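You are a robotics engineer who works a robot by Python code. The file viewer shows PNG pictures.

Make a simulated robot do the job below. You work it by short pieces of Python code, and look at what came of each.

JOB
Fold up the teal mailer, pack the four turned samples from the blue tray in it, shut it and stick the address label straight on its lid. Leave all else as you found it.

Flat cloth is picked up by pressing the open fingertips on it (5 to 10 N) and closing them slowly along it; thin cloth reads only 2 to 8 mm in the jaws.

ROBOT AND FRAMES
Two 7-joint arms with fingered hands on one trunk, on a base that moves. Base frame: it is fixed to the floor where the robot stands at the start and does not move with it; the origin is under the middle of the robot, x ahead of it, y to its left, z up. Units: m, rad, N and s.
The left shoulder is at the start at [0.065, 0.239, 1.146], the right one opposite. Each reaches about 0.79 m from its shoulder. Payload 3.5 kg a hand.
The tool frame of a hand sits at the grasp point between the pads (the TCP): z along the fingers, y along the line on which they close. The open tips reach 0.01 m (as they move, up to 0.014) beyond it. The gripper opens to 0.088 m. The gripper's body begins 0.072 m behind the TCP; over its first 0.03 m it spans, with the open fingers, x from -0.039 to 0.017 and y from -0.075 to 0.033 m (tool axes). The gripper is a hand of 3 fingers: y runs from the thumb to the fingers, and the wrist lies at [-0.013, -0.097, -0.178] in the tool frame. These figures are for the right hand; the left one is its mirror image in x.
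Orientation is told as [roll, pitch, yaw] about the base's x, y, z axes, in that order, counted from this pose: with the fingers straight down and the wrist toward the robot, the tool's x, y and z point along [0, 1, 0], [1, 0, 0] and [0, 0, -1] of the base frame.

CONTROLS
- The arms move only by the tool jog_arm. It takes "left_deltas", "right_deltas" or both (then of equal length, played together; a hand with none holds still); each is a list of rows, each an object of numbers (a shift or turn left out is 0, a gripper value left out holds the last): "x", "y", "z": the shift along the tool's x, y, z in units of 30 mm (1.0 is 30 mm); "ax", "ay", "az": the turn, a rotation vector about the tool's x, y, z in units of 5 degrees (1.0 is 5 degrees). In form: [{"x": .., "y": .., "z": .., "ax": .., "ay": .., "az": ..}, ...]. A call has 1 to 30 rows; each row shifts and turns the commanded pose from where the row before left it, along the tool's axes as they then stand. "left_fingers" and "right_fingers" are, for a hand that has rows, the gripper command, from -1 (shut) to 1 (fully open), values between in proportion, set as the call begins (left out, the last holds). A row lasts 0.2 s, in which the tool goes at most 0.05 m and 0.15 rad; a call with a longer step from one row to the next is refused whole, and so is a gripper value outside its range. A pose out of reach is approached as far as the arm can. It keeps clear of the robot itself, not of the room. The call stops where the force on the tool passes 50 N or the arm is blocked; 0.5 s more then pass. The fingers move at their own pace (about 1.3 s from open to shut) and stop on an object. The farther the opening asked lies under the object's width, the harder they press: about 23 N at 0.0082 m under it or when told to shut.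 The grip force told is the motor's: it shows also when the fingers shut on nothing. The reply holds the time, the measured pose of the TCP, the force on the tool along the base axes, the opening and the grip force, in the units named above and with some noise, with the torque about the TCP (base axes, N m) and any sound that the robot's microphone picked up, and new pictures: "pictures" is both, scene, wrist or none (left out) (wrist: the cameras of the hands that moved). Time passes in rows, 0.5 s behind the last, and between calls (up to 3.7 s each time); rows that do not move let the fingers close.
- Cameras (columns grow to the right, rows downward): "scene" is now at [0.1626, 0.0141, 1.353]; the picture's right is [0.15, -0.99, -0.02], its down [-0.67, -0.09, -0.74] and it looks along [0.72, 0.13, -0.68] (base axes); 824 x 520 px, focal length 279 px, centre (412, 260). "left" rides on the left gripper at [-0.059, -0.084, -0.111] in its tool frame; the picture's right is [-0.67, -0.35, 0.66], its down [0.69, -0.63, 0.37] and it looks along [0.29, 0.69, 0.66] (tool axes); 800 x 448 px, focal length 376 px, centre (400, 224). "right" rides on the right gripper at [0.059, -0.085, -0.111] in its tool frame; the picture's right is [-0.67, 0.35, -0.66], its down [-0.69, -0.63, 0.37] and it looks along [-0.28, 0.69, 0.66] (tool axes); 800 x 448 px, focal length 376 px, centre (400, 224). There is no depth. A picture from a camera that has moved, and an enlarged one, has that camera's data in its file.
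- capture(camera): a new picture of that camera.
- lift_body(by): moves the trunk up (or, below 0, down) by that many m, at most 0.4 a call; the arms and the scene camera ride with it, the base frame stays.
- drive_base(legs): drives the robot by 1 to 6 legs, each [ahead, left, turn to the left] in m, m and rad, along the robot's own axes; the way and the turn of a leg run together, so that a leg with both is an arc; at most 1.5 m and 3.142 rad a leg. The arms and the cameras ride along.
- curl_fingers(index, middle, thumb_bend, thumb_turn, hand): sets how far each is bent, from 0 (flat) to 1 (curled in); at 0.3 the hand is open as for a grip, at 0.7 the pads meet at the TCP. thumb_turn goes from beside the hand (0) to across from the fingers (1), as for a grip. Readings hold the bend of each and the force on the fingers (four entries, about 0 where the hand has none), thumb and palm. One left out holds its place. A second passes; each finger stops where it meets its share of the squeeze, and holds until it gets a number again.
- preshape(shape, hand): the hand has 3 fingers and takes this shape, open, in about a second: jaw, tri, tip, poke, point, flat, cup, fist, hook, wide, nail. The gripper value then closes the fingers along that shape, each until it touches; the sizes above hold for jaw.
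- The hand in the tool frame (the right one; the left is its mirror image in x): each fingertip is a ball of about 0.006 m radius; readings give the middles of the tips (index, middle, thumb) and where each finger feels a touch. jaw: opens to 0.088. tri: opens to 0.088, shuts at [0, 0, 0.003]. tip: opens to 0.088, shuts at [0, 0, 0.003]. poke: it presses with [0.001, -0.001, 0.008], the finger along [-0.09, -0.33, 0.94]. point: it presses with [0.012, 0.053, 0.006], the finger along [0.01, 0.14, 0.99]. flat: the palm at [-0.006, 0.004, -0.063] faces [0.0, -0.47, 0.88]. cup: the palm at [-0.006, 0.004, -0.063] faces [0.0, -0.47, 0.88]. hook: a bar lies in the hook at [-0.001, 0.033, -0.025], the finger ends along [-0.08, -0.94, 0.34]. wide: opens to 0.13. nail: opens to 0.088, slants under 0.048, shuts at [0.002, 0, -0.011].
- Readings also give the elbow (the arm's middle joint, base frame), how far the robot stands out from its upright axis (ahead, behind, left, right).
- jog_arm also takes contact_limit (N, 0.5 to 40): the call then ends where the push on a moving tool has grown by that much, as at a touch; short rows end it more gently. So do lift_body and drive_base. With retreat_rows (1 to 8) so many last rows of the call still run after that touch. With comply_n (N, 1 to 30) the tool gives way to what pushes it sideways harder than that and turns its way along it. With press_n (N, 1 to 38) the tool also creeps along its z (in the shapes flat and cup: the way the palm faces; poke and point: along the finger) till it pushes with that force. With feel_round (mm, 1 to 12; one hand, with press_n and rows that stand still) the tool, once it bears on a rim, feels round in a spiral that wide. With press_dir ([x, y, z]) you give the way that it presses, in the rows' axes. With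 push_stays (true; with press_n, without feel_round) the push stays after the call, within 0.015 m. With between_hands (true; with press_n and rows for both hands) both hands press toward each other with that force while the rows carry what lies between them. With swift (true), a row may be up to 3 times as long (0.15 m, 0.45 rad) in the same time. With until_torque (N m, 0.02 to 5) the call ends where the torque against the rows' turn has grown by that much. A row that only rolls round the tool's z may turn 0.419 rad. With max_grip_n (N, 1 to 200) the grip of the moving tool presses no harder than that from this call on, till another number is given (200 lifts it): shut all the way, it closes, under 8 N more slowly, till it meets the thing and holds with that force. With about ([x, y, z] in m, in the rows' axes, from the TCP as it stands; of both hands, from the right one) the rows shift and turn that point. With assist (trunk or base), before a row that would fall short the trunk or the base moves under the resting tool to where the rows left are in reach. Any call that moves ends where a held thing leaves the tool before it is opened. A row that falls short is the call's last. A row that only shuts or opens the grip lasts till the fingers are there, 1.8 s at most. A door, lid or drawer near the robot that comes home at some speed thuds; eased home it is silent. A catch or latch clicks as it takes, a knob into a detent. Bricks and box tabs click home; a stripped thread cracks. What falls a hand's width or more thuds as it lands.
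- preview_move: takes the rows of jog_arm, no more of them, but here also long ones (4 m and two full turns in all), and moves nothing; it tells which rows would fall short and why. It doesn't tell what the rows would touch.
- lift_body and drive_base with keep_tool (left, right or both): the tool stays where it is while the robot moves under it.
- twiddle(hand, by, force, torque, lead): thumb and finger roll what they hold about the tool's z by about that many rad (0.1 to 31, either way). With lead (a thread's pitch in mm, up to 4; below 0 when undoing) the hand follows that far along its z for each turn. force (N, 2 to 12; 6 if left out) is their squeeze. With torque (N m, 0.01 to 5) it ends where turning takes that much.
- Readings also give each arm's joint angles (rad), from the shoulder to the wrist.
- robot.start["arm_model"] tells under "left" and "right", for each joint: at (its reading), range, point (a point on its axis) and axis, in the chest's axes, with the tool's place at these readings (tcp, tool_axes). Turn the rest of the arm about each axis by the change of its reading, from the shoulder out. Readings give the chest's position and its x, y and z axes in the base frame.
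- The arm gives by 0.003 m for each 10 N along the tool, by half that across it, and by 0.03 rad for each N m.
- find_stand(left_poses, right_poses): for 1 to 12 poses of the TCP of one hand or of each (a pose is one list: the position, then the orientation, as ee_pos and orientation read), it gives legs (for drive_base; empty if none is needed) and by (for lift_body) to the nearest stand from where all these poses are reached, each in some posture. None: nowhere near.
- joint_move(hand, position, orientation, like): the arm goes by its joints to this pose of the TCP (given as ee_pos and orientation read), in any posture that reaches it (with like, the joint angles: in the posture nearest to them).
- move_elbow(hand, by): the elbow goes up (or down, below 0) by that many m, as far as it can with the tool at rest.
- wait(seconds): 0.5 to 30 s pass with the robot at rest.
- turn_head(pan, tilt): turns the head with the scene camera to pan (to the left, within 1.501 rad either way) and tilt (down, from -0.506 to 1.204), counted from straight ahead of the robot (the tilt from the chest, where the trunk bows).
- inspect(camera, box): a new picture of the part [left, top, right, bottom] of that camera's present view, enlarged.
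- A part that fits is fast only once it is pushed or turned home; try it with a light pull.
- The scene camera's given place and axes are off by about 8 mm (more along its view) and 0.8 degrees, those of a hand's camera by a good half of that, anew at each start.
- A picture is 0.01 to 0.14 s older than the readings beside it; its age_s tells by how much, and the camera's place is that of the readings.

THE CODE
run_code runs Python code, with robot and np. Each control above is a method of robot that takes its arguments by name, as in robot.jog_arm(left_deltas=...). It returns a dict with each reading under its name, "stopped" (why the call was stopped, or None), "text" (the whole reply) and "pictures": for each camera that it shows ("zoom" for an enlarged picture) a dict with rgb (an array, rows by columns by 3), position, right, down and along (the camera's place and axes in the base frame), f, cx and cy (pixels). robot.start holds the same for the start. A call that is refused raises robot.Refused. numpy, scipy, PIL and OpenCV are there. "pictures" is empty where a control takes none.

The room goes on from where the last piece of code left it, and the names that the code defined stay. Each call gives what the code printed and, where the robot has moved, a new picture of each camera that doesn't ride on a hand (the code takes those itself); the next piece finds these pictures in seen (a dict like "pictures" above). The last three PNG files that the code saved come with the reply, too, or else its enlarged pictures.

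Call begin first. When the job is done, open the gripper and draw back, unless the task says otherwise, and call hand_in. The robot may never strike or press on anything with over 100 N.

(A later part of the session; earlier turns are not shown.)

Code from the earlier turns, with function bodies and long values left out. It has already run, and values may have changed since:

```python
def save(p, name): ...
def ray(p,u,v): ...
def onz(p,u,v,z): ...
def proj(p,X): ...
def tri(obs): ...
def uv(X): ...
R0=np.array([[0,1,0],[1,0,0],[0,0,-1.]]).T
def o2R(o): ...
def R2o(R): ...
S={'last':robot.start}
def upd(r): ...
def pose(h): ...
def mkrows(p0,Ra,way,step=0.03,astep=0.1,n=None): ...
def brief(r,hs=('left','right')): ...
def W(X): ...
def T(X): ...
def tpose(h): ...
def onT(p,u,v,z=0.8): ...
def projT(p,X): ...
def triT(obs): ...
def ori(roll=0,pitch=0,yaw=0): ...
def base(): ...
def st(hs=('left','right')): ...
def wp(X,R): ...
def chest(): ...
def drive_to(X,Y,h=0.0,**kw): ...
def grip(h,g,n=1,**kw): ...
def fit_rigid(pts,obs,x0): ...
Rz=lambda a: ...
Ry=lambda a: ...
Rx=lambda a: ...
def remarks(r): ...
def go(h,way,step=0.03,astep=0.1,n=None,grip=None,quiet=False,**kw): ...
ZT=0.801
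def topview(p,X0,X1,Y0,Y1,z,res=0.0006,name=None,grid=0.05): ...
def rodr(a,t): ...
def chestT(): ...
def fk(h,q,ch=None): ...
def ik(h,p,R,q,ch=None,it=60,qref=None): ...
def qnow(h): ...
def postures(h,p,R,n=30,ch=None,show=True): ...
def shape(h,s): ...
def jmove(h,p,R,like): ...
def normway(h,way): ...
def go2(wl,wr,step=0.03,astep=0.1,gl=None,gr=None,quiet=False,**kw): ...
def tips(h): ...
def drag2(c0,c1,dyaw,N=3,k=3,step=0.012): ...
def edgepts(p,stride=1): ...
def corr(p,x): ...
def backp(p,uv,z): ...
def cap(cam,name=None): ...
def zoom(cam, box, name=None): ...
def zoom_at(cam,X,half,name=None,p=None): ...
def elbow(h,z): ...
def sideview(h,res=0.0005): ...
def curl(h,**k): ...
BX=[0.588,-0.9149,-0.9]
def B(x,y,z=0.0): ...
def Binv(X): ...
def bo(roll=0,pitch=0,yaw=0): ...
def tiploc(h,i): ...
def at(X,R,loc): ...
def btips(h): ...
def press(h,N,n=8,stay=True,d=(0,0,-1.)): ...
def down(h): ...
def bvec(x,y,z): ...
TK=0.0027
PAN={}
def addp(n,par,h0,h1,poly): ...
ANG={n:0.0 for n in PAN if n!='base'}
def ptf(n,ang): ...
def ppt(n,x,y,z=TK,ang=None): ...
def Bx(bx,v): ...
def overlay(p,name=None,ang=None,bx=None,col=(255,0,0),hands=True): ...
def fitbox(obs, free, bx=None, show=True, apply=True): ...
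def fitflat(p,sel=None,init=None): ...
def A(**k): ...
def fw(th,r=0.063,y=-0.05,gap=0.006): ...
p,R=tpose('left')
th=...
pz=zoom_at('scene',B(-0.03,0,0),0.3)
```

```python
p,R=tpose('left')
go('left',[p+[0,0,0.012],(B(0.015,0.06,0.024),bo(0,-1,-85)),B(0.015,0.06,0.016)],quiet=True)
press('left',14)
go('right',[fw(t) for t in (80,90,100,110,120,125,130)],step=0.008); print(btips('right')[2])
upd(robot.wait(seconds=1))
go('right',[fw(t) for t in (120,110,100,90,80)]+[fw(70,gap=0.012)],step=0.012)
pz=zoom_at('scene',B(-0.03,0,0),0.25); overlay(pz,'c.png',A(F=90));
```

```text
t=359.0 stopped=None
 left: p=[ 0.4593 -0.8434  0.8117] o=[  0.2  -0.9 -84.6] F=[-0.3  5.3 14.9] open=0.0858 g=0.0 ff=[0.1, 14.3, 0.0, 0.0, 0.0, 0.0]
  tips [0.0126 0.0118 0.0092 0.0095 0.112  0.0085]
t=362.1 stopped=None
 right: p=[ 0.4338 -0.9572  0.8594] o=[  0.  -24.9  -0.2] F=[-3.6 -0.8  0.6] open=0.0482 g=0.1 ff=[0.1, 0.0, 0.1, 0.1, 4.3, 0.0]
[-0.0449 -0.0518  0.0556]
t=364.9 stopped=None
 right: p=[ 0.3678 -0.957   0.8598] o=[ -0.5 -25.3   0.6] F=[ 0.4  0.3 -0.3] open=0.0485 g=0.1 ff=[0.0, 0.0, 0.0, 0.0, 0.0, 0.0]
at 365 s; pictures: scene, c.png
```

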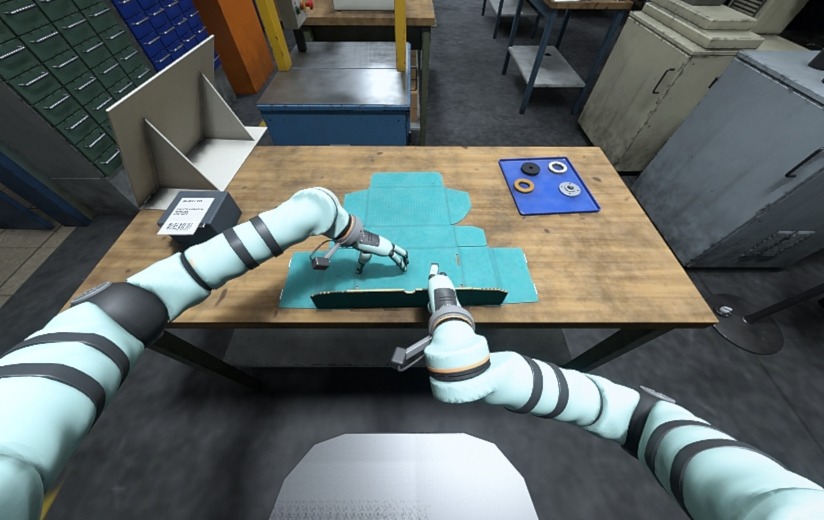

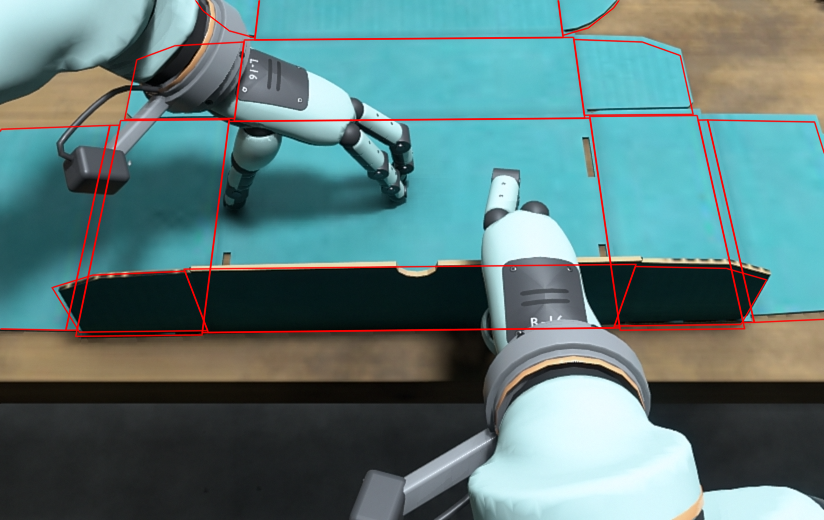

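```python
p,R=tpose('left'); pr,Rr_=tpose('right')
go2([p+[0,0,0.09],([0.45,-0.62,0.97],ori(0,0,-30))],[pr+[0,0,0.05],([0.45,-1.2,0.97],ori(0,0,30))],quiet=True)
shape('right','jaw')
drive_to(0.02,-0.90)
pz=zoom_at('scene',B(0.03,0,0),0.33); fitflat(pz,sel=lambda P:P[:,0]>-0.06); ANG['F']=90; overlay(pz,'a.png')
def rside(phi,sig=0,s=-1): return Rz(BX[2])@Rx(sig*s)@Ry(phi)@Rx(-90*s)@R0
print(rside(70,5))
for th,phi,sig in ((15,65,5),(45,45,10),(90,10,20),(130,-20,25)):
    X=B(*ppt('K',0.137,-0.125,-0.006,A(K=th))); R=rside(phi,sig); X=X-R@np.array([0,0.026,0.003])
    print(th,X); _=postures('right',X,R,n=16)
```

```text
drive None [ 0.0182 -0.8999 -0.005 ]
flat fit [ 0.4477 -0.9078  1.2868] 1144 1410 0.58
[[ 0.9388  0.3438 -0.0224]
 [ 0.0509 -0.0742  0.9959]
 [ 0.3407 -0.9361 -0.0872]]
15 [ 0.5764 -1.0309  0.8344]
   [ 0.69  0.71 -0.53  1.34 -1.82  1.18 -1.98] 1.02 [ 0.26 -1.3   0.96]
   [ 0.91  0.92 -1.02  1.35 -1.27  0.83 -1.99] 1.01 [ 0.29 -1.33  1.02]
   [ 0.6   0.33  0.02  1.33  1.67 -1.69  1.93] 0.73 [ 0.24 -1.21  0.9 ]
   [ 0.85  0.89 -0.91  1.35  2.22 -0.9   1.65] 0.64 [ 0.28 -1.32  1.01]
   [ 1.26  1.   -1.64  1.36 -0.45  0.58 -2.37] 0.63 [ 0.32 -1.32  1.1 ]
   [ 0.65  0.06  0.41  1.34  1.48 -2.04  1.93] 0.46 [ 0.25 -1.14  0.89]
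   [ 1.59  0.89 -2.23  1.35 -2.37 -0.64  0.46] 0.34 [ 0.36 -1.28  1.15]
   [ 1.16 -0.32  1.47  1.36  0.78 -2.4   1.53] 0.08 [ 0.31 -1.02  0.98]
45 [ 0.5568 -1.0302  0.8579]
   [ 0.66  0.91 -0.7   1.61 -1.7   0.75 -1.96] 0.91 [ 0.24 -1.34  0.99]
   [ 0.98  1.09 -1.23  1.62 -1.12  0.38 -2.07] 0.9 [ 0.27 -1.36  1.06]
   [ 0.92  1.08 -1.15  1.62  2.13 -0.43  1.34] 0.73 [ 0.27 -1.36  1.05]
   [ 0.46  0.32  0.03  1.59  1.55 -1.53  1.67] 0.72 [ 0.2  -1.22  0.88]
   [ 1.52  1.07 -2.04  1.62 -2.17 -0.33 -0.33] 0.53 [ 0.33 -1.32  1.16]
   [ 1.57  1.04 -2.13  1.61  0.93  0.38  2.53] 0.44 [ 0.34 -1.31  1.16]
   [ 1.67 -0.3   2.29  1.61  0.2  -2.15  0.59] 0.1 [ 0.35 -0.98  1.08]
90 [ 0.5097 -1.0327  0.8671]
   [ 0.62  1.11 -0.9   1.85  1.73 -0.17  0.88] 0.66 [ 0.21 -1.38  1.02]
   [ 0.73  1.17 -1.07  1.85  2.16 -0.05  0.47] 0.66 [ 0.22 -1.38  1.04]
   [ 0.62  1.12 -0.91  1.85 -1.49  0.16 -2.34] 0.66 [ 0.21 -1.38  1.02]
   [ 0.79  1.19 -1.15  1.85  0.48  0.03  2.13] 0.66 [ 0.23 -1.38  1.05]
   [ 0.85  1.2  -1.23  1.86  1.19  0.07  1.43] 0.66 [ 0.24 -1.38  1.06]
   [ 1.15  1.23 -1.64  1.86 -1.49 -0.31 -1.85] 0.65 [ 0.27 -1.37  1.11]
   [ 0.29  0.04  0.27  1.83  1.48 -1.56  0.95] 0.44 [ 0.15 -1.15  0.85]
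   [ 1.7  -0.34  2.43  1.84  0.63 -2.44  0.07] 0.06 [ 0.34 -0.97  1.09]
130 [ 0.4711 -1.0388  0.8459]
   [ 0.16  0.58 -0.2   1.77  2.04 -0.81 -0.04] 0.75 [ 0.11 -1.3   0.89]
   [ 0.67  1.17 -1.17  1.79  0.59  0.45  1.23] 0.72 [ 0.21 -1.39  1.03]
   [ 0.84  1.2  -1.41  1.79 -2.02 -0.56 -1.86] 0.72 [ 0.23 -1.38  1.06]
   [ 0.29  0.91 -0.56  1.77 -0.82  0.45  2.4 ] 0.6 [ 0.15 -1.36  0.95]
   [ 0.29  0.91 -0.57  1.77  2.55 -0.44 -0.52] 0.31 [ 0.15 -1.36  0.95]
   [ 0.23 -0.1   0.44  1.77  1.77 -1.71  0.24] 0.3 [ 0.12 -1.11  0.84]
   [ 0.43 -0.36  0.82  1.78  1.74 -2.13  0.32] 0.04 [ 0.16 -1.04  0.87]
at 373 s; pictures: scene, a.png
```

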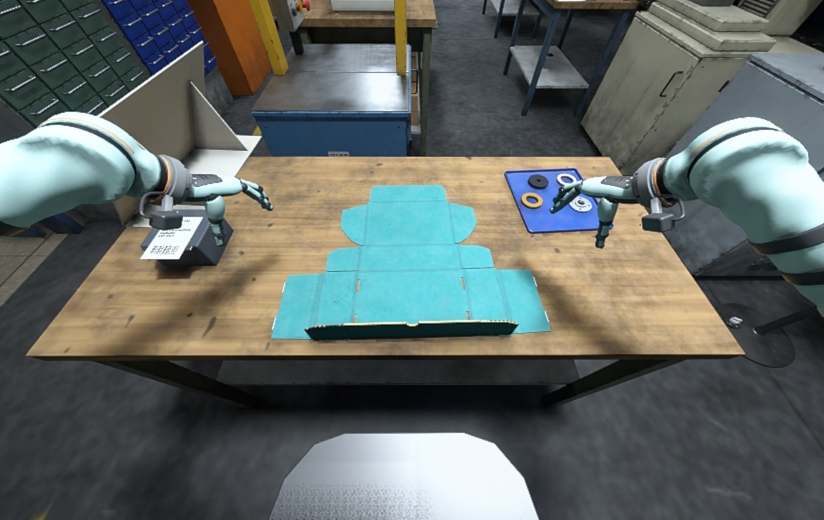

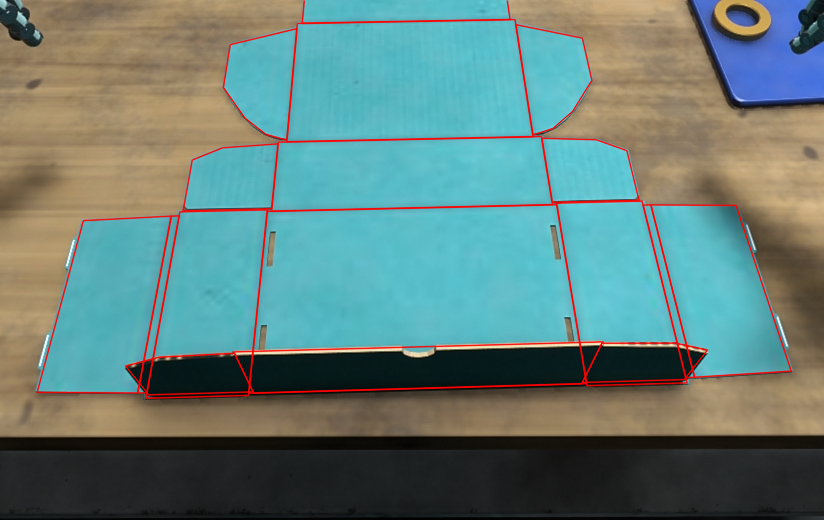

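```python
def _f(x,pts): return np.array([[xx,y,z] for xx,(y,z) in zip(x,pts)])
XI=[0.010,0.007,0.006,0.005]; XM=[-0.011,-0.010,-0.009,-0.009]; XT=[0.003,0.002,0.001,0.0]
MI=(0.027,-0.066); MM=(0.029,-0.068); MT=(-0.022,-0.078)
MCURL=_f(XM,[MM,(0.031,-0.026),(0.007,-0.024),(-0.003,-0.039)])
SH={'open':[_f(XI,[MI,(0.038,-0.028),(0.044,-0.007),(0.049,0.002)]),_f(XM,[MM,(0.053,-0.035),(0.054,-0.011),(0.05,0.003)]),_f(XT,[MT,(-0.035,-0.042),(-0.045,-0.014),(-0.05,0.001)])],
 'shut':[_f(XI,[MI,(0.024,-0.026),(0.014,-0.005),(0.006,0.003)]),_f(XM,[MM,(0.031,-0.026),(0.017,-0.005),(0.006,0.003)]),_f(XT,[MT,(-0.024,-0.041),(-0.015,-0.012),(-0.006,0.003)])],
 'poke':[_f([.01,.005,.003,.0015],[MI,(0.016,-0.027),(0.008,-0.007),(0.0,0.003)]),MCURL,_f([.003,.008,.007,.005],[MT,(-0.031,-0.041),(-0.012,-0.019),(0.0,-0.033)])],
 'nail':[_f([.01,.004,.002,0],[MI,(0.05,-0.037),(0.042,-0.017),(0.03,-0.01)]),MCURL,_f(XT,[MT,(-0.04,-0.048),(-0.05,-0.018),(-0.0305,-0.0105)])],
 'wide':[_f(XI,[MI,(0.055,-0.038),(0.064,-0.02),(0.067,-0.01)]),_f(XM,[MM,(0.064,-0.046),(0.069,-0.023),(0.069,-0.009)]),_f(XT,[MT,(-0.038,-0.045),(-0.055,-0.022),(-0.068,-0.01)])],
 'flat':[_f([.01]*4,[MI,(0.056,-0.04),(0.07,-0.027),(0.079,-0.019)]),_f(XM,[MM,(0.06,-0.04),(0.076,-0.02),(0.084,-0.01)]),_f([.012,.028,.033,.037],[MT,(0.005,-0.066),(0.03,-0.05),(0.046,-0.04)])]}
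def handpts(h,sh,p,R):
    if isinstance(sh,(int,float)):
        f=(sh+1)/2; F=[a*f+b*(1-f) for a,b in zip(SH['open'],SH['shut'])]
    else: F=SH[sh]
    caps=[]
    for nm,P,rs in zip(('idx','mid','thb'),F,((.007,.007,.006),(.007,.007,.006),(.013,.008,.006))):
        for k in range(3): caps.append((nm+str(k),P[k],P[k+1],rs[k]))
    caps+=[('palm',[.006,-.04,-.097],[.008,.02,-.07],.012),('palm',[-.02,-.04,-.097],[-.012,.022,-.07],.012),
           ('flange',[-.01,-.05,-.115],[-.011,-.058,-.135],.03),('wrist',[-.013,-.085,-.17],[-.013,-.1,-.18],.048),('cam',[.064,-.092,-.118],[.064,-.092,-.118],.02),('cam',[.02,-.065,-.118],[.06,-.09,-.12],.008)]
    names=[];P=[];rad=[]
    for nm,a,b,r in caps:
        a=np.array(a);b=np.array(b); n=max(2,int(np.linalg.norm(b-a)/0.005)+1)
        for t in np.linspace(0,1,n): names.append(nm); P.append(a+(b-a)*t); rad.append(r)
    P=np.array(P)
    if h=='left': P[:,0]*=-1
    return np.array(names),p+P@R.T,np.array(rad)
from matplotlib.path import Path as _Path
```

```text
Traceback (most recent call last):
  File "code54", line 28, in <module>
    from matplotlib.path import Path as _Path
ModuleNotFoundError: No module named 'matplotlib'
at 373 s; pictures: none, as the robot has not moved
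```

```python
def polydist(Q,poly):
    a=poly; b=np.roll(poly,-1,0); d=b-a
    t=np.clip(((Q[:,None]-a)*d).sum(-1)/(d*d).sum(-1),0,1); D=np.linalg.norm(Q[:,None]-(a+t[...,None]*d),axis=-1).min(1)
    cr=d[:,0]*(Q[:,None,1]-a[:,1])-d[:,1]*(Q[:,None,0]-a[:,0]); ins=(cr>=0).all(1)|(cr<=0).all(1)
    return np.where(ins,0,D)
def clear(h,sh,pR,ang=None,thr=0.008,other=None,label='',show=True):
    p,R=pR; ang=ang or ANG; nm,P,rad=handpts(h,sh,np.array(p),R); Pb=(P-np.array([BX[0],BX[1],ZT]))@Rz(BX[2]); out=[]
    def add(tag,d):
        for n in dict.fromkeys(nm[d<thr]): out.append((tag,n,d[nm==n].min()))
    for n,PP in PAN.items():
        Q,t=ptf(n,ang); L=(Pb-t)@Q; add(n,np.hypot(polydist(L[:,:2],PP['poly']),L[:,2]-TK/2)-rad-TK/2)
    add('table',np.where(P[:,0]>0.337-rad,P[:,2]-ZT-rad,1))
    if other is not None:
        n2,P2,r2=handpts('left' if h=='right' else 'right',other[0],np.array(other[1][0]),other[1][1])
        D=np.linalg.norm(P[:,None]-P2[None],axis=-1)-rad[:,None]-r2[None]
        for n in dict.fromkeys(n2[D.min(0)<thr]): add('O:'+n,D[:,n2==n].min(1))
    if show: print(label,h,' '.join(f'{a}/{b}:{d*1000:.0f}' for a,b,d in out))
    return out
FL=np.array([0.0,0.081,-0.0145])
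hold=at(B(0.015,-0.06,0.009),bo(0,12,-10),FL)
for th,phi,sig in ((12,65,5),(30,55,8),(45,45,10),(60,35,13),(75,22,16),(90,10,20),(110,-5,22),(130,-20,25)):
    a=A(K=th); pr=at(B(*ppt('K',0.140,-0.118,-0.006,a)),rside(phi,sig),[0,0.026,0.003])
    clear('right',-0.1,pr,a,other=('flat',hold),label=th); clear('left','flat',hold,a,label=th)
```

```text
12 right K/idx1:3 K/idx2:-2 K/mid2:2 lid/idx2:4 eKR/idx0:-3 eKR/idx1:-2 eKR/idx2:-2 eKR/mid0:-2 eKR/mid1:8 eKR/mid2:2 eKR/palm:-13 dR/idx1:5 dR/idx2:5 table/idx0:2 table/idx1:2 table/idx2:3 table/mid0:-15 table/mid1:-15 table/mid2:-9 table/palm:0
12 left base/idx2:5 base/mid1:6 base/mid2:-5 F/thb0:2 table/idx2:8 table/mid2:-2
30 right K/idx1:3 K/idx2:-1 K/mid2:1 lid/idx2:4 eKR/idx0:-2 eKR/idx1:-1 eKR/idx2:-1 eKR/mid0:-6 eKR/mid1:6 eKR/mid2:1 eKR/palm:-9 dR/idx1:5 dR/idx2:5 table/mid0:6 table/mid1:6
30 left base/idx2:5 base/mid1:6 base/mid2:-5 F/thb0:2 table/idx2:8 table/mid2:-2
45 right K/idx1:3 K/idx2:-1 K/mid2:-0 lid/idx2:5 eKR/idx0:0 eKR/idx1:-1 eKR/idx2:-1 eKR/mid0:-4 eKR/mid1:5 eKR/mid2:-0 eKR/palm:-7 dR/idx1:5 dR/idx2:5
45 left base/idx2:5 base/mid1:6 base/mid2:-5 F/thb0:2 table/idx2:8 table/mid2:-2
60 right K/idx1:3 K/idx2:-0 K/mid2:-1 lid/idx2:5 eKR/idx0:2 eKR/idx1:0 eKR/idx2:-0 eKR/mid0:-2 eKR/mid1:4 eKR/mid2:-1 eKR/palm:-3 dR/idx1:5 dR/idx2:5
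60 left base/idx2:5 base/mid1:6 base/mid2:-5 F/thb0:2 table/idx2:8 table/mid2:-2
75 right K/idx1:3 K/idx2:-0 K/mid2:-1 lid/idx2:4 eKR/idx0:4 eKR/idx1:1 eKR/idx2:-0 eKR/mid0:1 eKR/mid1:5 eKR/mid2:-1 eKR/palm:1 dR/idx1:5 dR/idx2:5
75 left base/idx2:5 base/mid1:6 base/mid2:-5 F/thb0:2 table/idx2:8 table/mid2:-2
90 right K/idx1:4 K/idx2:0 K/mid2:-1 lid/idx2:4 eKR/idx0:7 eKR/idx1:2 eKR/idx2:0 eKR/mid0:6 eKR/mid1:5 eKR/mid2:-2 eKR/palm:6 dR/idx1:5 dR/idx2:5
90 left base/idx2:5 base/mid1:6 base/mid2:-5 F/thb0:2 table/idx2:8 table/mid2:-2
110 right K/idx1:5 K/idx2:1 K/mid2:-1 lid/idx2:5 eKR/idx1:3 eKR/idx2:1 eKR/mid1:6 eKR/mid2:-2 dR/idx1:6 dR/idx2:5
110 left base/idx2:5 base/mid1:6 base/mid2:-5 F/thb0:2 table/idx2:8 table/mid2:-2
130 right K/idx1:6 K/idx2:1 K/mid2:-1 lid/idx2:5 eKR/idx1:5 eKR/idx2:1 eKR/mid1:6 eKR/mid2:-3 dR/idx1:8 dR/idx2:6
130 left base/idx2:5 base/mid1:6 base/mid2:-5 F/thb0:2 lid/flange:-0 lid/wrist:-1 tuck/flange:-1 tuck/wrist:-30 table/idx2:8 table/mid2:-2
at 373 s; pictures: none, as the robot has not moved
```

```python
FT=np.array([0,0.028,0.003])
grip('right',0.0)
Rs=rside(55,8)
pr=at(B(0.135,-0.27,0.16),Rs,FT)
q,e,mg,P=ik('right',pr[0],Rs,[0.6,0.33,0.02,1.33,1.67,-1.69,1.93]); print(q,e,P[3])
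go('right',[([0.52,-1.2,1.02],ori(0,0,30))],quiet=True)
jmove('right',pr[0],Rs,q)
go('right',[at(B(0.135,-0.23,0.032),Rs,FT)],step=0.02); print(qnow('right'),T(S['last']['right_elbow']))
go('left',[(B(-0.0775,0.0,0.13),bo(0,0,0))],grip=-0.2); print(qnow('left'),T(S['last']['left_elbow']))
go('left',[B(-0.0775,0.0,0.048)],step=0.015,contact_limit=3)
cap('left','a.png');
```

```text
t=375.1 stopped=None
 right: p=[ 0.51   -1.1962  0.9684] o=[ 0.3  0.1 29.9] F=[ 0.1 -0.5  0.7] open=0.0426 g=0.0 ff=[0.0, 0.0, 0.0, 0.0, 0.1, 0.1]
[ 0.6459  0.7505  0.1285  1.4441  2.1059 -1.8796  1.9999] 1.2211746673633347e-05 [ 0.2452 -1.3233  0.9716]
t=377.5 stopped=None
 right: p=[ 0.5717 -1.1742  0.9837] o=[76.6 54.4 -9.8] F=[-0.1  0.4 -0.8] open=0.0431 g=0.1 ff=[0.1, 0.1, 0.0, 0.0, 0.1, 0.0]
[ 0.634  0.974 -0.119  1.466  2.225 -1.574  1.866] [ 0.2282 -1.3674  1.0092]
t=380.0 stopped=None
 right: p=[ 0.5727 -1.1361  0.8562] o=[ 75.7  54.2 -10.4] F=[1.3 1.2 0.2] open=0.0431 g=0.0 ff=[0.0, 0.1, 0.1, 0.0, 0.1, 0.0]
[ 0.539  0.737 -0.168  1.347  1.991 -1.424  1.62 ] [ 0.2211 -1.321   0.946 ]
t=382.8 stopped=None
 left: p=[ 0.3685 -0.908   0.9324] o=[0.1 0.1 1.3] F=[1.  0.5 0.2] open=0.0357 g=0.1 ff=[0.0, 0.0, 0.0, 0.0, 0.1, 0.0]
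[ 1.599  0.483 -1.414  2.288  1.738 -2.337  2.967] [ 0.3932 -0.6408  1.1368]
t=386.5 stopped=None
 left: p=[ 0.3721 -0.9109  0.8476] o=[0.1 0.  1.3] F=[-0.1  0.5  0.4] open=0.0357 g=0.0 ff=[0.0, 0.0, 0.0, 0.1, 0.0, 0.0]
at 387 s; pictures: scene, a.png
```

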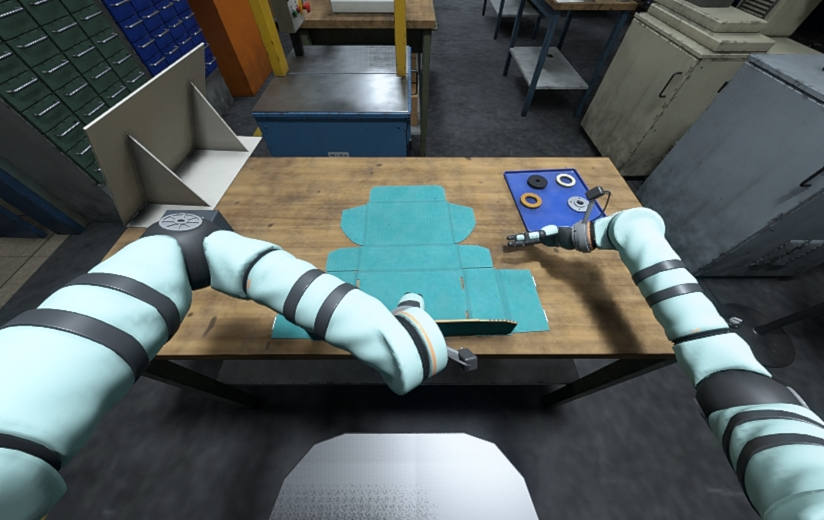

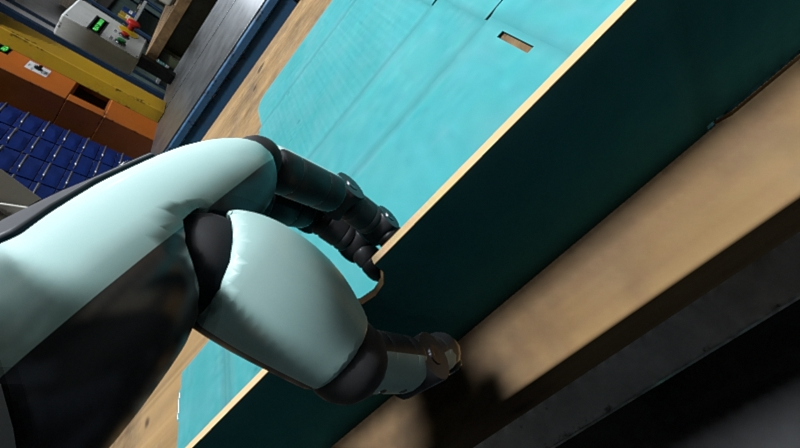

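```python
elbow('left',0.98)
st(['left'])
go('left',[(B(-0.0775,0.0,0.048),bo(0,0,0))],quiet=True)
grip('left',-1,n=4)
def tilt_pose(al):
    Q=Ry(al); piv=np.array([0.0775,0,0]); v=piv+Q@(np.array([-0.0775,0,0.048])-piv)+np.array([0,0,0.2935*np.sin(np.radians(al))])
    return (B(*v),Rz(BX[2])@Q@ori())
go('left',[tilt_pose(a) for a in (2,5,8)],step=0.01); print(qnow('left'))
cap('right','a.png');
```

```text
left elbow [ 0.339  -0.6253  0.9822] [ 1.084  0.377 -1.3    2.169  1.379 -2.545  2.742]
t=387.6 stopped=None
 left: p=[ 0.3723 -0.911   0.8477] o=[0.2 0.2 1.3] F=[ 0.9  0.  -0.4] open=0.0357 g=0.0 ff=[0.1, 0.0, 0.0, 0.1, 0.0, 0.1]
t=390.1 stopped=None
 left: p=[ 0.3702 -0.9104  0.8484] o=[0.  0.1 1.2] F=[-0.4 -1.1  0. ] open=0.0 g=22.4 ff=[16.7, 6.7, 0.0, 0.1, 23.2, 0.0]
t=392.5 stopped=None
 left: p=[ 0.3776 -0.909   0.9113] o=[-0.   7.5  1.4] F=[-0.8  0.2 -0.2] open=0.0 g=23.1 ff=[15.4, 7.4, 0.0, 0.0, 22.9, 0.0]
[ 1.393  0.48  -1.262  2.197  1.735 -2.372  2.777]
at 393 s; pictures: scene, a.png
```

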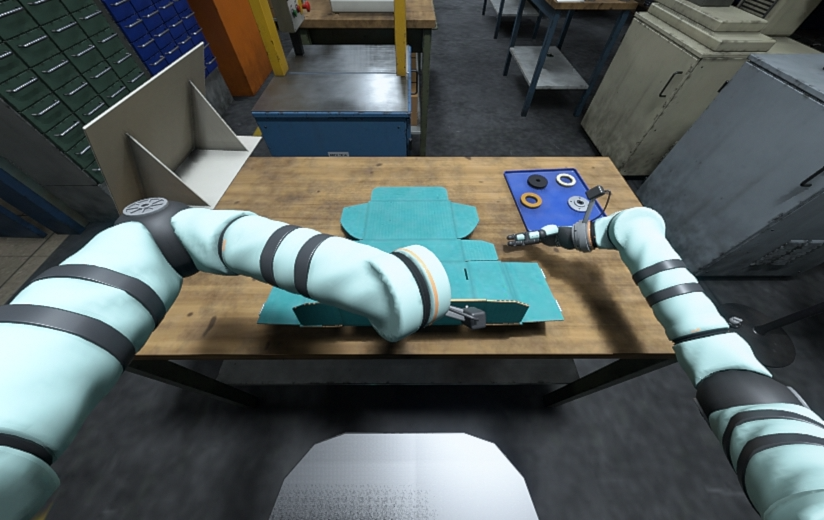

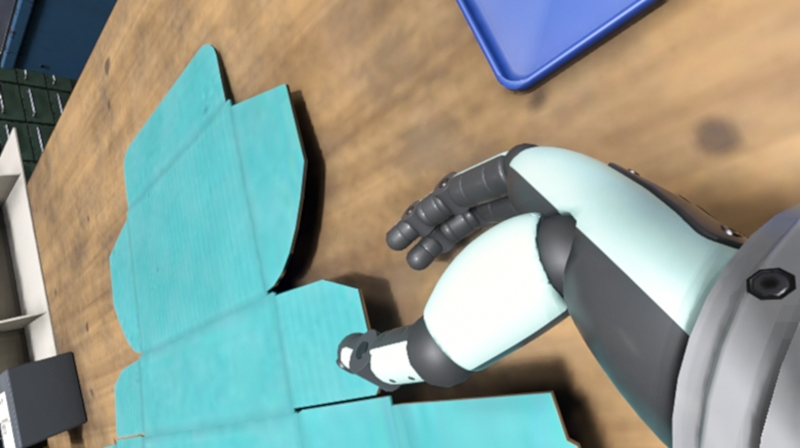

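```python
go('left',[tilt_pose(a) for a in (11,14,17)],step=0.01); print(qnow('left'))
pw=cap('right','a.png'); pz=zoom_at('scene',B(0.12,-0.15,0.05),0.16,'b.png')
```

```text
t=394.7 stopped=None
 left: p=[ 0.3915 -0.9099  0.9767] o=[-0.1 17.3  1.4] F=[0.1 0.4 0.6] open=0.0 g=23.0 ff=[14.5, 7.7, 0.0, 0.0, 22.0, 0.1]
[ 1.522  0.546 -1.093  2.087  2.042 -2.306  2.621]
at 395 s; pictures: scene, a.png, b.png
```

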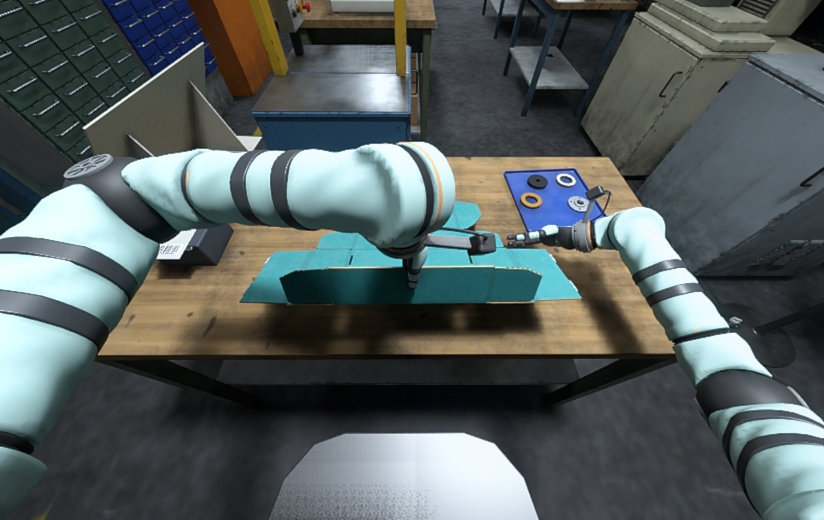

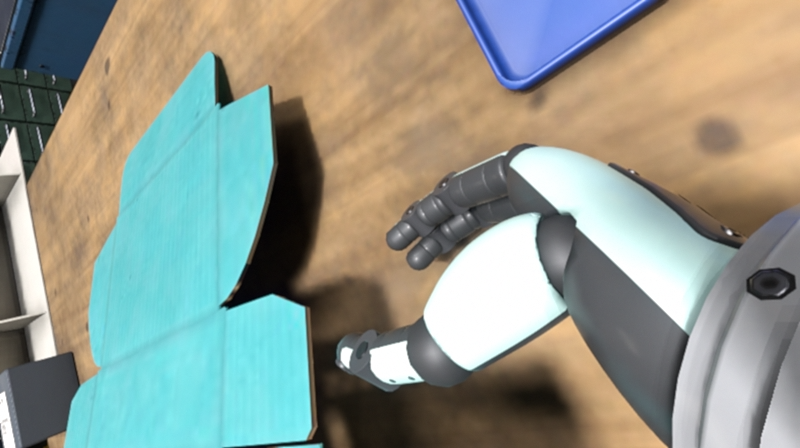

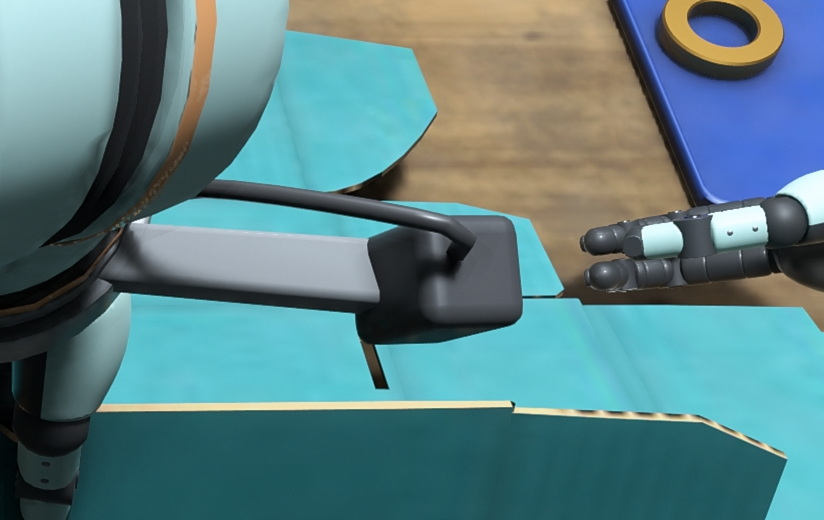

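```python
for a,b in (((529,218),(305,307)),((563,293),(312,430)),((477,204),(273,294)),((412,48),(269,85)),((437,112),(274,162))):
    X,e=triT([(pz,*a),(pw,*b)]); print(Binv(X),e)
print(btips('right'))
```

```text
[ 0.1247 -0.193   0.0681] [array([0.1, 0.1]), array([-0.1, -0.1])]
[ 0.0779 -0.1915  0.0819] [array([-0.9, -1.4]), array([1.3, 0.8])]
[ 0.1351 -0.1747  0.0673] [array([-1.3, -3.8]), array([2.8, 1.7])]
[ 0.259  -0.178   0.0299] [array([0.1, 1.7]), array([-1.1, -0.9])]
[ 0.206  -0.177   0.0439] [array([-0.1, -0.4]), array([0.2, 0.2])]
[[ 0.1393 -0.231   0.0328]
 [ 0.1289 -0.2321  0.0251]
 [ 0.1034 -0.2257  0.0768]]
at 395 s; pictures: none, as the robot has not moved
```

```python
go('left',[tilt_pose(14)],step=0.01,quiet=True)
FT=np.array([0,0.035,0.003])
go('right',[at(B(0.136,-0.21,0.028),Rs,FT)],grip=0.3,step=0.01); print(btips('right'))
go('right',[at(B(0.136,-0.112,0.028),Rs,FT)],step=0.01,contact_limit=2.5); print(btips('right'))
pw=cap('right','a.png')
```

```text
t=397.1 stopped=None
 right: p=[ 0.5686 -1.1139  0.8599] o=[ 75.9  54.2 -10.3] F=[-0.6 -0.2  1.1] open=0.0559 g=0.1 ff=[0.1, 0.1, 0.0, 0.1, 0.1, 0.0]
[[ 0.1393 -0.2095  0.0335]
 [ 0.1294 -0.2109  0.0257]
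 [ 0.0953 -0.2031  0.0866]]
   >> stopped in row 10 (right hand): the force on the tool changed by as much as was asked; the commanded pose now lies on the row's line, as far along as the tool got
t=401.7 stopped=stopped in row 10 (right hand): the force on the tool changed by as much as was asked; the commanded pose now lies on the row's line, as far along as the tool got
 right: p=[ 0.5671 -1.021   0.8568] o=[76.  54.3 -9.6] F=[-0.4 -0.3 -0.2] open=0.0561 g=0.0 ff=[0.3, 0.0, 0.1, 0.1, 0.0, 0.9]
[[ 0.1411 -0.1163  0.0301]
 [ 0.13   -0.1178  0.0226]
 [ 0.0959 -0.1105  0.0835]]
at 402 s; pictures: scene, a.png
```

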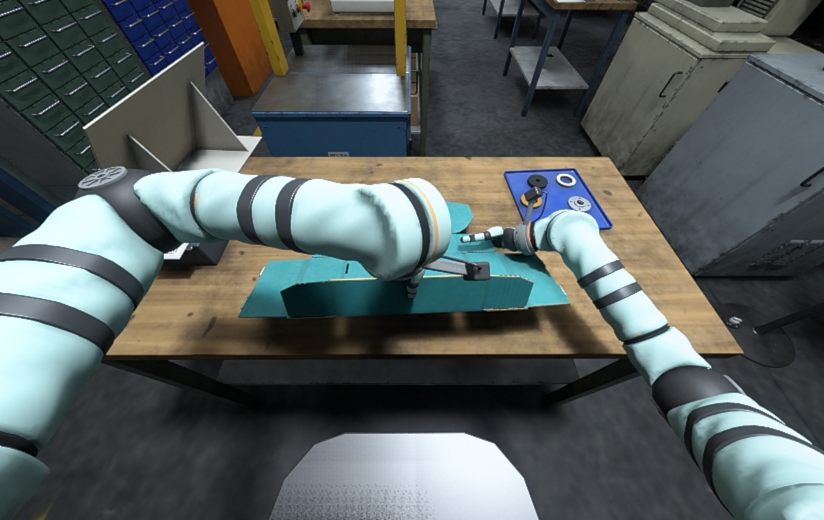

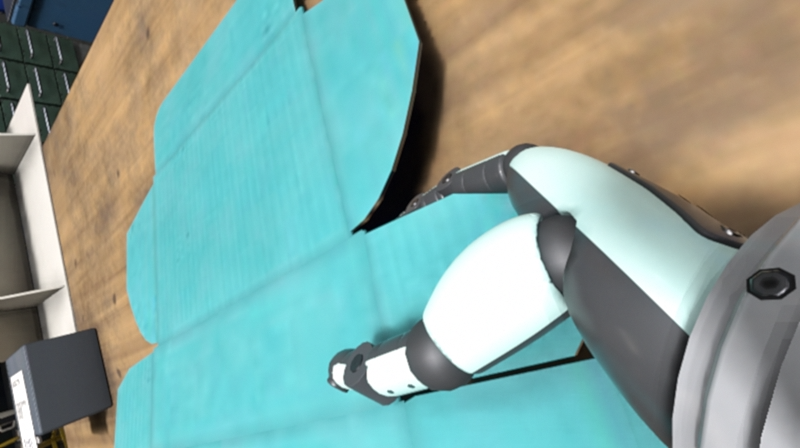

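```python
FT=np.array([0,0.028,0.003])
go('right',[at(B(0.136,-0.121,0.029),rside(52,3),FT)],grip=0.0,step=0.01,quiet=True); print(btips('right'))
go('left',[tilt_pose(10),(B(-0.073,0,0.085),bo(0,0,0)),(B(-0.080,0,0.053),bo(0,-6,0))],step=0.01); st(['right'])
cap('right','a.png')
grip('left',-0.3,n=2)
p,R=tpose('left')
go('left',[p+[0,0,0.07],([0.40,-0.68,0.97],bo(0,0,-30))],quiet=True)
pz=zoom_at('scene',B(0.05,0,0.0),0.33); overlay(pz,'b.png');
```

```text
[[ 0.1392 -0.1218  0.0307]
 [ 0.1271 -0.1222  0.0229]
 [ 0.0991 -0.12    0.0734]]
t=405.6 stopped=None
 left: p=[ 0.3675 -0.9106  0.8534] o=[-0.  -6.1  1.4] F=[ 0.1 -0.4  0.7] open=0.0 g=23.2 ff=[16.7, 7.8, 0.1, 0.0, 24.1, 0.0]
t=405.6 stopped=None
 right: p=[ 0.566  -1.0288  0.8524] o=[85.9 51.5 -2. ] F=[ 0.4  0.1 -0.6] open=0.0441 g=0.1 ff=[0.8, 0.1, 0.0, 0.0, 0.0, 0.0]
t=407.3 stopped=None
 left: p=[ 0.3672 -0.9104  0.8532] o=[-0.  -6.   1.4] F=[0.5 0.1 0.1] open=0.0314 g=0.0 ff=[0.1, 0.1, 0.0, 0.1, 0.0, 0.0]
   >> left hand out of reach, approached as far as the arm can: row 3 (row 3: the arm would meet the robot's body; short by 0.007 m and 0.0 rad)
   !! left off target by 239 mm, 30.6 deg
at 409 s; pictures: scene, a.png, b.png
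```

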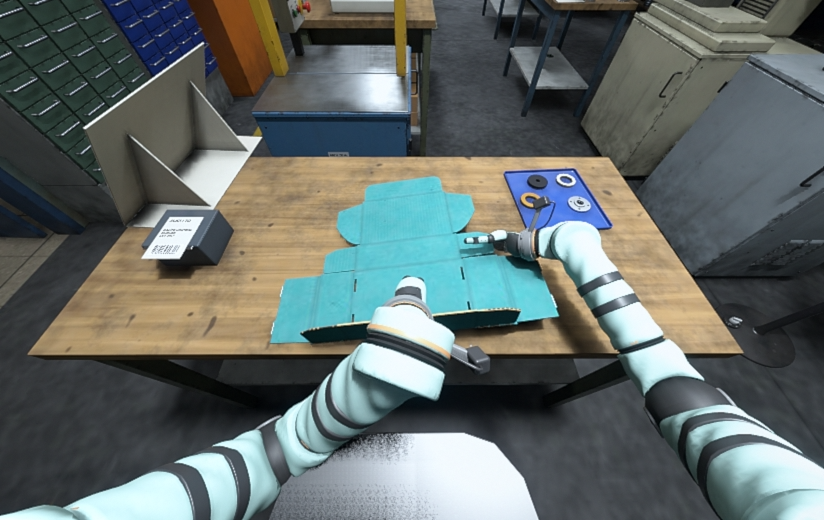

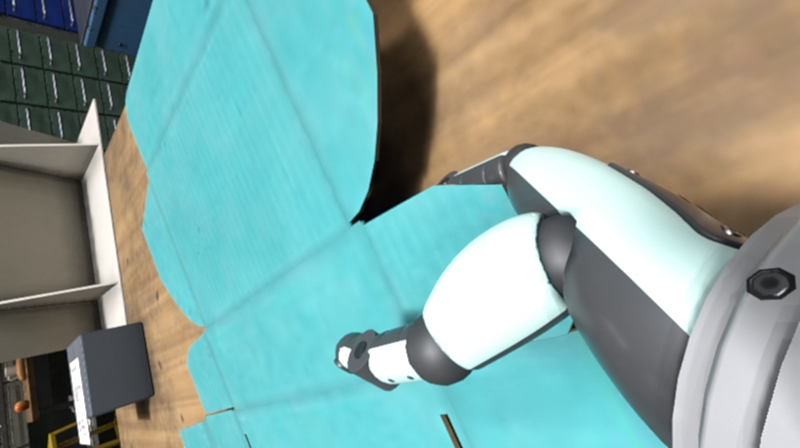

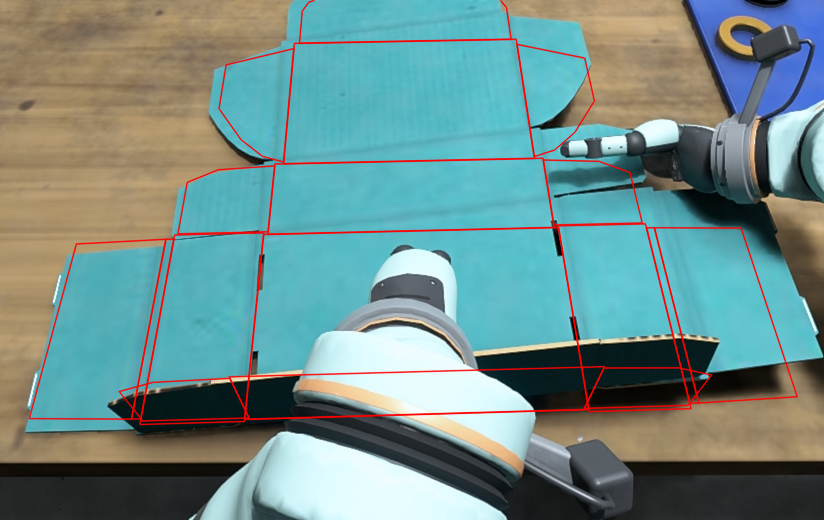

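```python
b,a=fitbox([(pz,'iL',-.0725,.2715,26,432),(pz,'iL',.0725,.2715,68,255),(pz,'iR',-.0725,-.2715,822,357),(pz,'base',.041,.1144,261,272),(pz,'base',.041,-.1144,557,239),(pz,'oR',.079,-.1935,652,188),(pz,'eFR',-.133,-.191,718,339),(pz,'eFL',-.133,.191,108,405)],['pose','tilt'],apply=False)
st(['left'])
HL=(B(0.005,-0.035,0.11),bo(0,-4,-60))
print(robot.preview_move(left_deltas=mkrows(*tpose('left'),[(B(-0.04,0,0.125),bo(0,-4,-25)),HL]))['text'])
for th,phi,sig in ((30,52,3),(60,35,10),(90,10,20),(100,5,20)):
    a=A(K=th); pr=at(B(*ppt('K',0.140,-0.121,-0.006,a)),rside(phi,sig),FT); hold=(B(0.005,-0.035,0.012),HL[1])
    clear('right',0,pr,a,other=(1,hold),label=th,thr=0.012); clear('left',1,hold,a,label=th,thr=0.012)
```

```text
box [ 0.446  -0.9052  3.268   0.0247 -0.359  -5.4833] {} res [ 2  3  1  1 -1  0 -1 -2  0  0 -2  0  3  2 -1 -4]
t=409.3 stopped=None
 left: p=[ 0.3677 -0.9108  0.9157] o=[ 0.1 -5.8  1.4] F=[-1.3 -0.1  0.1] open=0.0317 g=0.1 ff=[0.0, 0.0, 0.0, 0.0, 0.0, 0.0]
every row is in reach
left fingertips at the last pose, as now bent (base frame): [[1.016, -0.329, 0.911], [1.019, -0.314, 0.91], [0.974, -0.314, 0.908]]
30 right K/idx1:6 K/idx2:-0 K/mid2:2 lid/idx2:7 eKR/idx0:-2 eKR/idx1:-1 eKR/idx2:-1 eKR/mid0:-2 eKR/mid1:7 eKR/mid2:1 eKR/palm:-10 dR/idx1:7 dR/idx2:6 table/mid0:4 table/mid1:4 table/mid2:9
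30 left base/idx2:5 base/mid2:4 base/thb2:-1 table/idx2:7 table/mid2:6 table/thb2:2
60 right K/idx1:6 K/idx2:1 K/mid2:1 lid/idx2:7 eKR/idx0:1 eKR/idx1:-0 eKR/idx2:-0 eKR/mid0:-3 eKR/mid1:5 eKR/mid2:-1 eKR/palm:-4 dR/idx1:6 dR/idx2:6
60 left base/idx2:5 base/mid2:4 base/thb2:-1 table/idx2:7 table/mid2:6 table/thb2:2
90 right K/idx1:5 K/idx2:1 K/mid2:1 lid/idx1:12 lid/idx2:7 eKR/idx0:6 eKR/idx1:1 eKR/idx2:0 eKR/mid0:5 eKR/mid1:5 eKR/mid2:-2 eKR/palm:7 dR/idx0:11 dR/idx1:6 dR/idx2:6
90 left base/idx2:5 base/mid2:4 base/thb2:-1 table/idx2:7 table/mid2:6 table/thb2:2
100 right K/idx1:6 K/idx2:1 K/mid2:1 lid/idx2:7 eKR/idx0:8 eKR/idx1:2 eKR/idx2:1 eKR/mid0:7 eKR/mid1:5 eKR/mid2:-2 eKR/palm:8 dR/idx1:6 dR/idx2:6
100 left base/idx2:5 base/mid2:4 base/thb2:-1 table/idx2:7 table/mid2:6 table/thb2:2
at 409 s; pictures: scene
```

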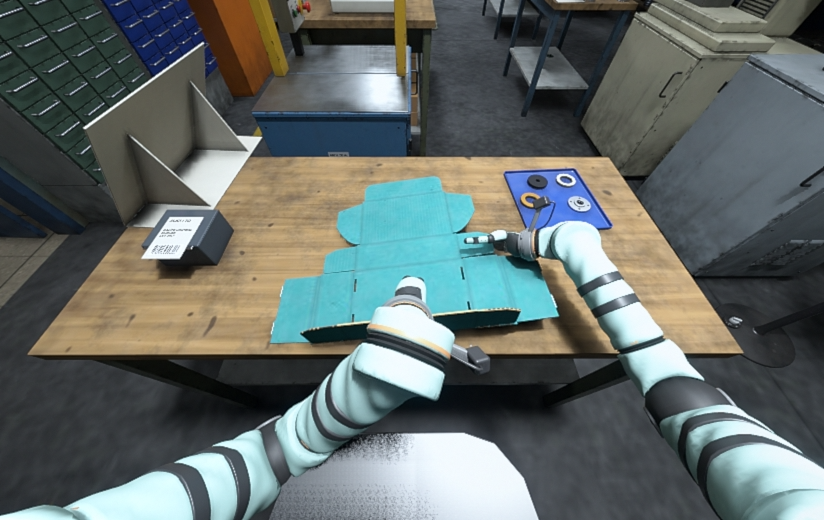

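```python
Rh=bo(0,-3,-60)
go('left',[(B(-0.06,0,0.14),bo(0,-4,-15)),(B(0.01,-0.035,0.14),Rh)],quiet=True)
go('left',[B(0.01,-0.035,0.05)],grip=1,step=0.02)
go('left',[B(0.01,-0.035,0.018)],step=0.005,contact_limit=14); st(['right'])
press('left',15)
cap('right','a.png'); pz=zoom_at('scene',B(0.05,0,0.0),0.33); overlay(pz,'b.png',A(K=33));
```

```text
t=413.5 stopped=None
 left: p=[ 0.4578 -0.9438  0.851 ] o=[  0.   -2.9 -58.8] F=[ 0.1 -0.3  0.2] open=0.0851 g=0.1 ff=[0.0, 0.0, 0.0, 0.0, 0.0, 0.0]
t=415.4 stopped=None
 left: p=[ 0.4608 -0.9414  0.8214] o=[  0.1  -3.5 -58.6] F=[-0.2  0.9  5.8] open=0.0865 g=0.0 ff=[0.1, 6.1, 0.1, 0.1, 0.1, 0.0]
t=415.4 stopped=None
 right: p=[ 0.567  -1.0278  0.852 ] o=[85.6 51.6 -2.3] F=[ 0.2 -0.6 -3.4] open=0.0454 g=0.1 ff=[4.2, 0.1, 0.1, 0.0, 0.0, 0.0]
t=417.5 stopped=None
 left: p=[ 0.4597 -0.9438  0.8142] o=[  0.2  -3.5 -58.5] F=[ 2.  -0.1 11.9] open=0.0813 g=0.1 ff=[0.0, 7.1, 0.0, 0.0, 4.4, 0.1]
  tips [ 0.0305 -0.0819  0.0145 -0.0146  0.0073  0.0096]
at 418 s; pictures: scene, a.png, b.png
```

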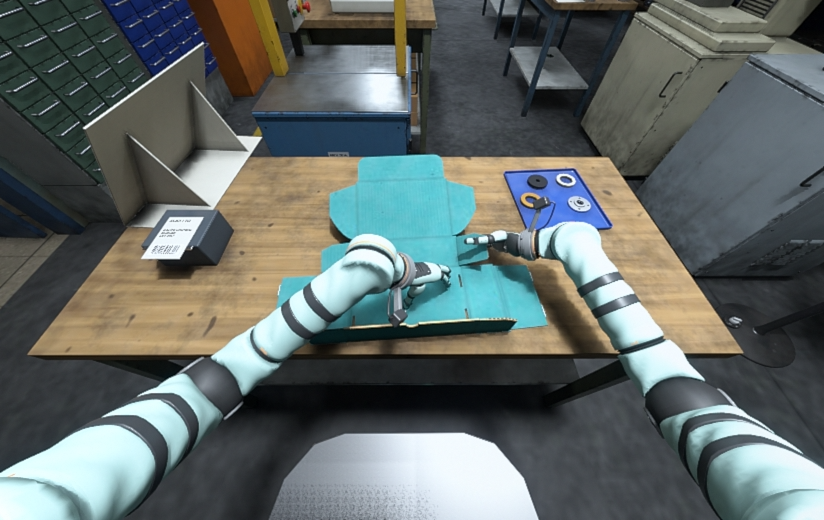

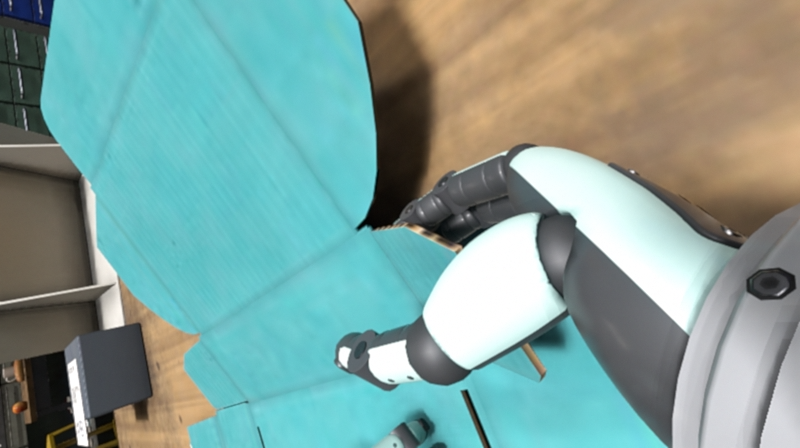

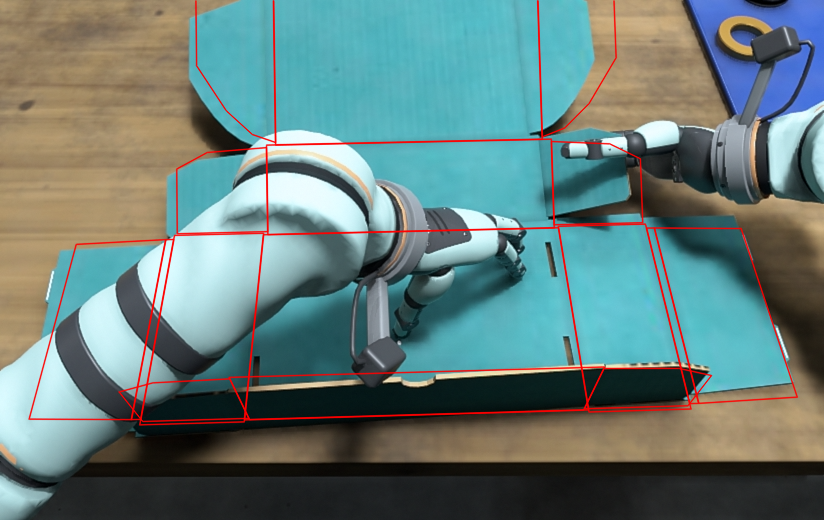

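```python
press('left',16,n=6)
pz=zoom_at('scene',B(0.05,0,0.0),0.33)
ANG['K']=28
b,a=fitbox([(pz,'iL',.0725,.2715,62,251),(pz,'iR',-.0725,-.2715,793,383),(pz,'base',.041,-.1144,551,259),(pz,'base',-.041,-.1144,568,351),(pz,'oR',.079,-.1935,636,216),(pz,'iR',.0725,-.2715,735,216)],['pose'])
print(btips('right'))
def kw_(th,y=-0.116,r=0.061):
    phi=np.interp(th,[30,60,90,110,130],[52,35,10,-5,-20]); sig=np.interp(th,[30,60,90,130],[3,10,20,25])
    return at(B(*ppt('K',0.0775+r,y,-0.006,A(K=th))),rside(phi,sig),FT)
for th,y in ((40,-0.125),(50,-0.121),(60,-0.117),(70,-0.114)):
    go('right',[kw_(th,y)],step=0.006,astep=0.06,quiet=True); r=S['last']; print(th,r['right_finger forces'],np.round(T(r['right_contact_force']),1),r['left_finger forces'],btips('left')[[1,2],2],qnow('right'))
cap('right','a.png'); pz=zoom_at('scene',B(0.05,0,0.05),0.33); overlay(pz,'b.png',A(K=70));
```

```text
t=421.7 stopped=None
 left: p=[ 0.4596 -0.9425  0.8105] o=[  0.1  -2.1 -58.8] F=[ 0.4  2.7 16.7] open=0.0783 g=0.0 ff=[0.0, 2.3, 0.0, 0.0, 14.3, 0.0]
  tips [ 0.0302 -0.0807  0.0096 -0.0146  0.0087  0.0071]
box [ 0.4498 -0.9054  3.1771] {} res [ 7  0 -2 -1 -1  0  1  3  1 -1 -4  1]
[[ 0.1321 -0.1299  0.0316]
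 [ 0.1213 -0.1291  0.0245]
 [ 0.0935 -0.1265  0.0749]]
40 [6.4, 1.3, 0.0, 0.1, 1.6, 0.0] [ 1.2 -5.3 -2.2] [0.0, 5.6, 0.0, 0.0, 11.2, 0.1] [0.0072 0.0072] [ 0.524  0.553 -0.241  1.499  1.756 -1.216  1.587]
50 [6.1, 3.0, 0.0, 0.0, 2.0, 0.0] [ 2.5 -5.2 -3.7] [0.0, 3.9, 0.0, 0.0, 12.5, 0.1] [0.0074 0.006 ] [ 0.485  0.552 -0.232  1.588  1.674 -1.171  1.548]
   >> stopped in row 2 (right hand): the held thing left the tool; the commanded pose is now the measured one
60 [0.6, 0.0, 0.0, 0.0, 0.1, 0.1] [-0.7 -0.8 -0.1] [0.1, 2.3, 0.0, 0.2, 13.8, 0.1] [0.0096 0.0087] [ 0.45   0.546 -0.222  1.648  1.641 -1.143  1.477]
70 [0.5, 0.0, 0.1, 0.0, 0.1, 0.1] [-0.  -0.3  0.2] [0.0, 3.2, 0.0, 0.0, 11.5, 0.0] [0.0081 0.0086] [ 0.393  0.529 -0.204  1.717  1.562 -1.08   1.335]
at 427 s; pictures: scene, a.png, b.png
```

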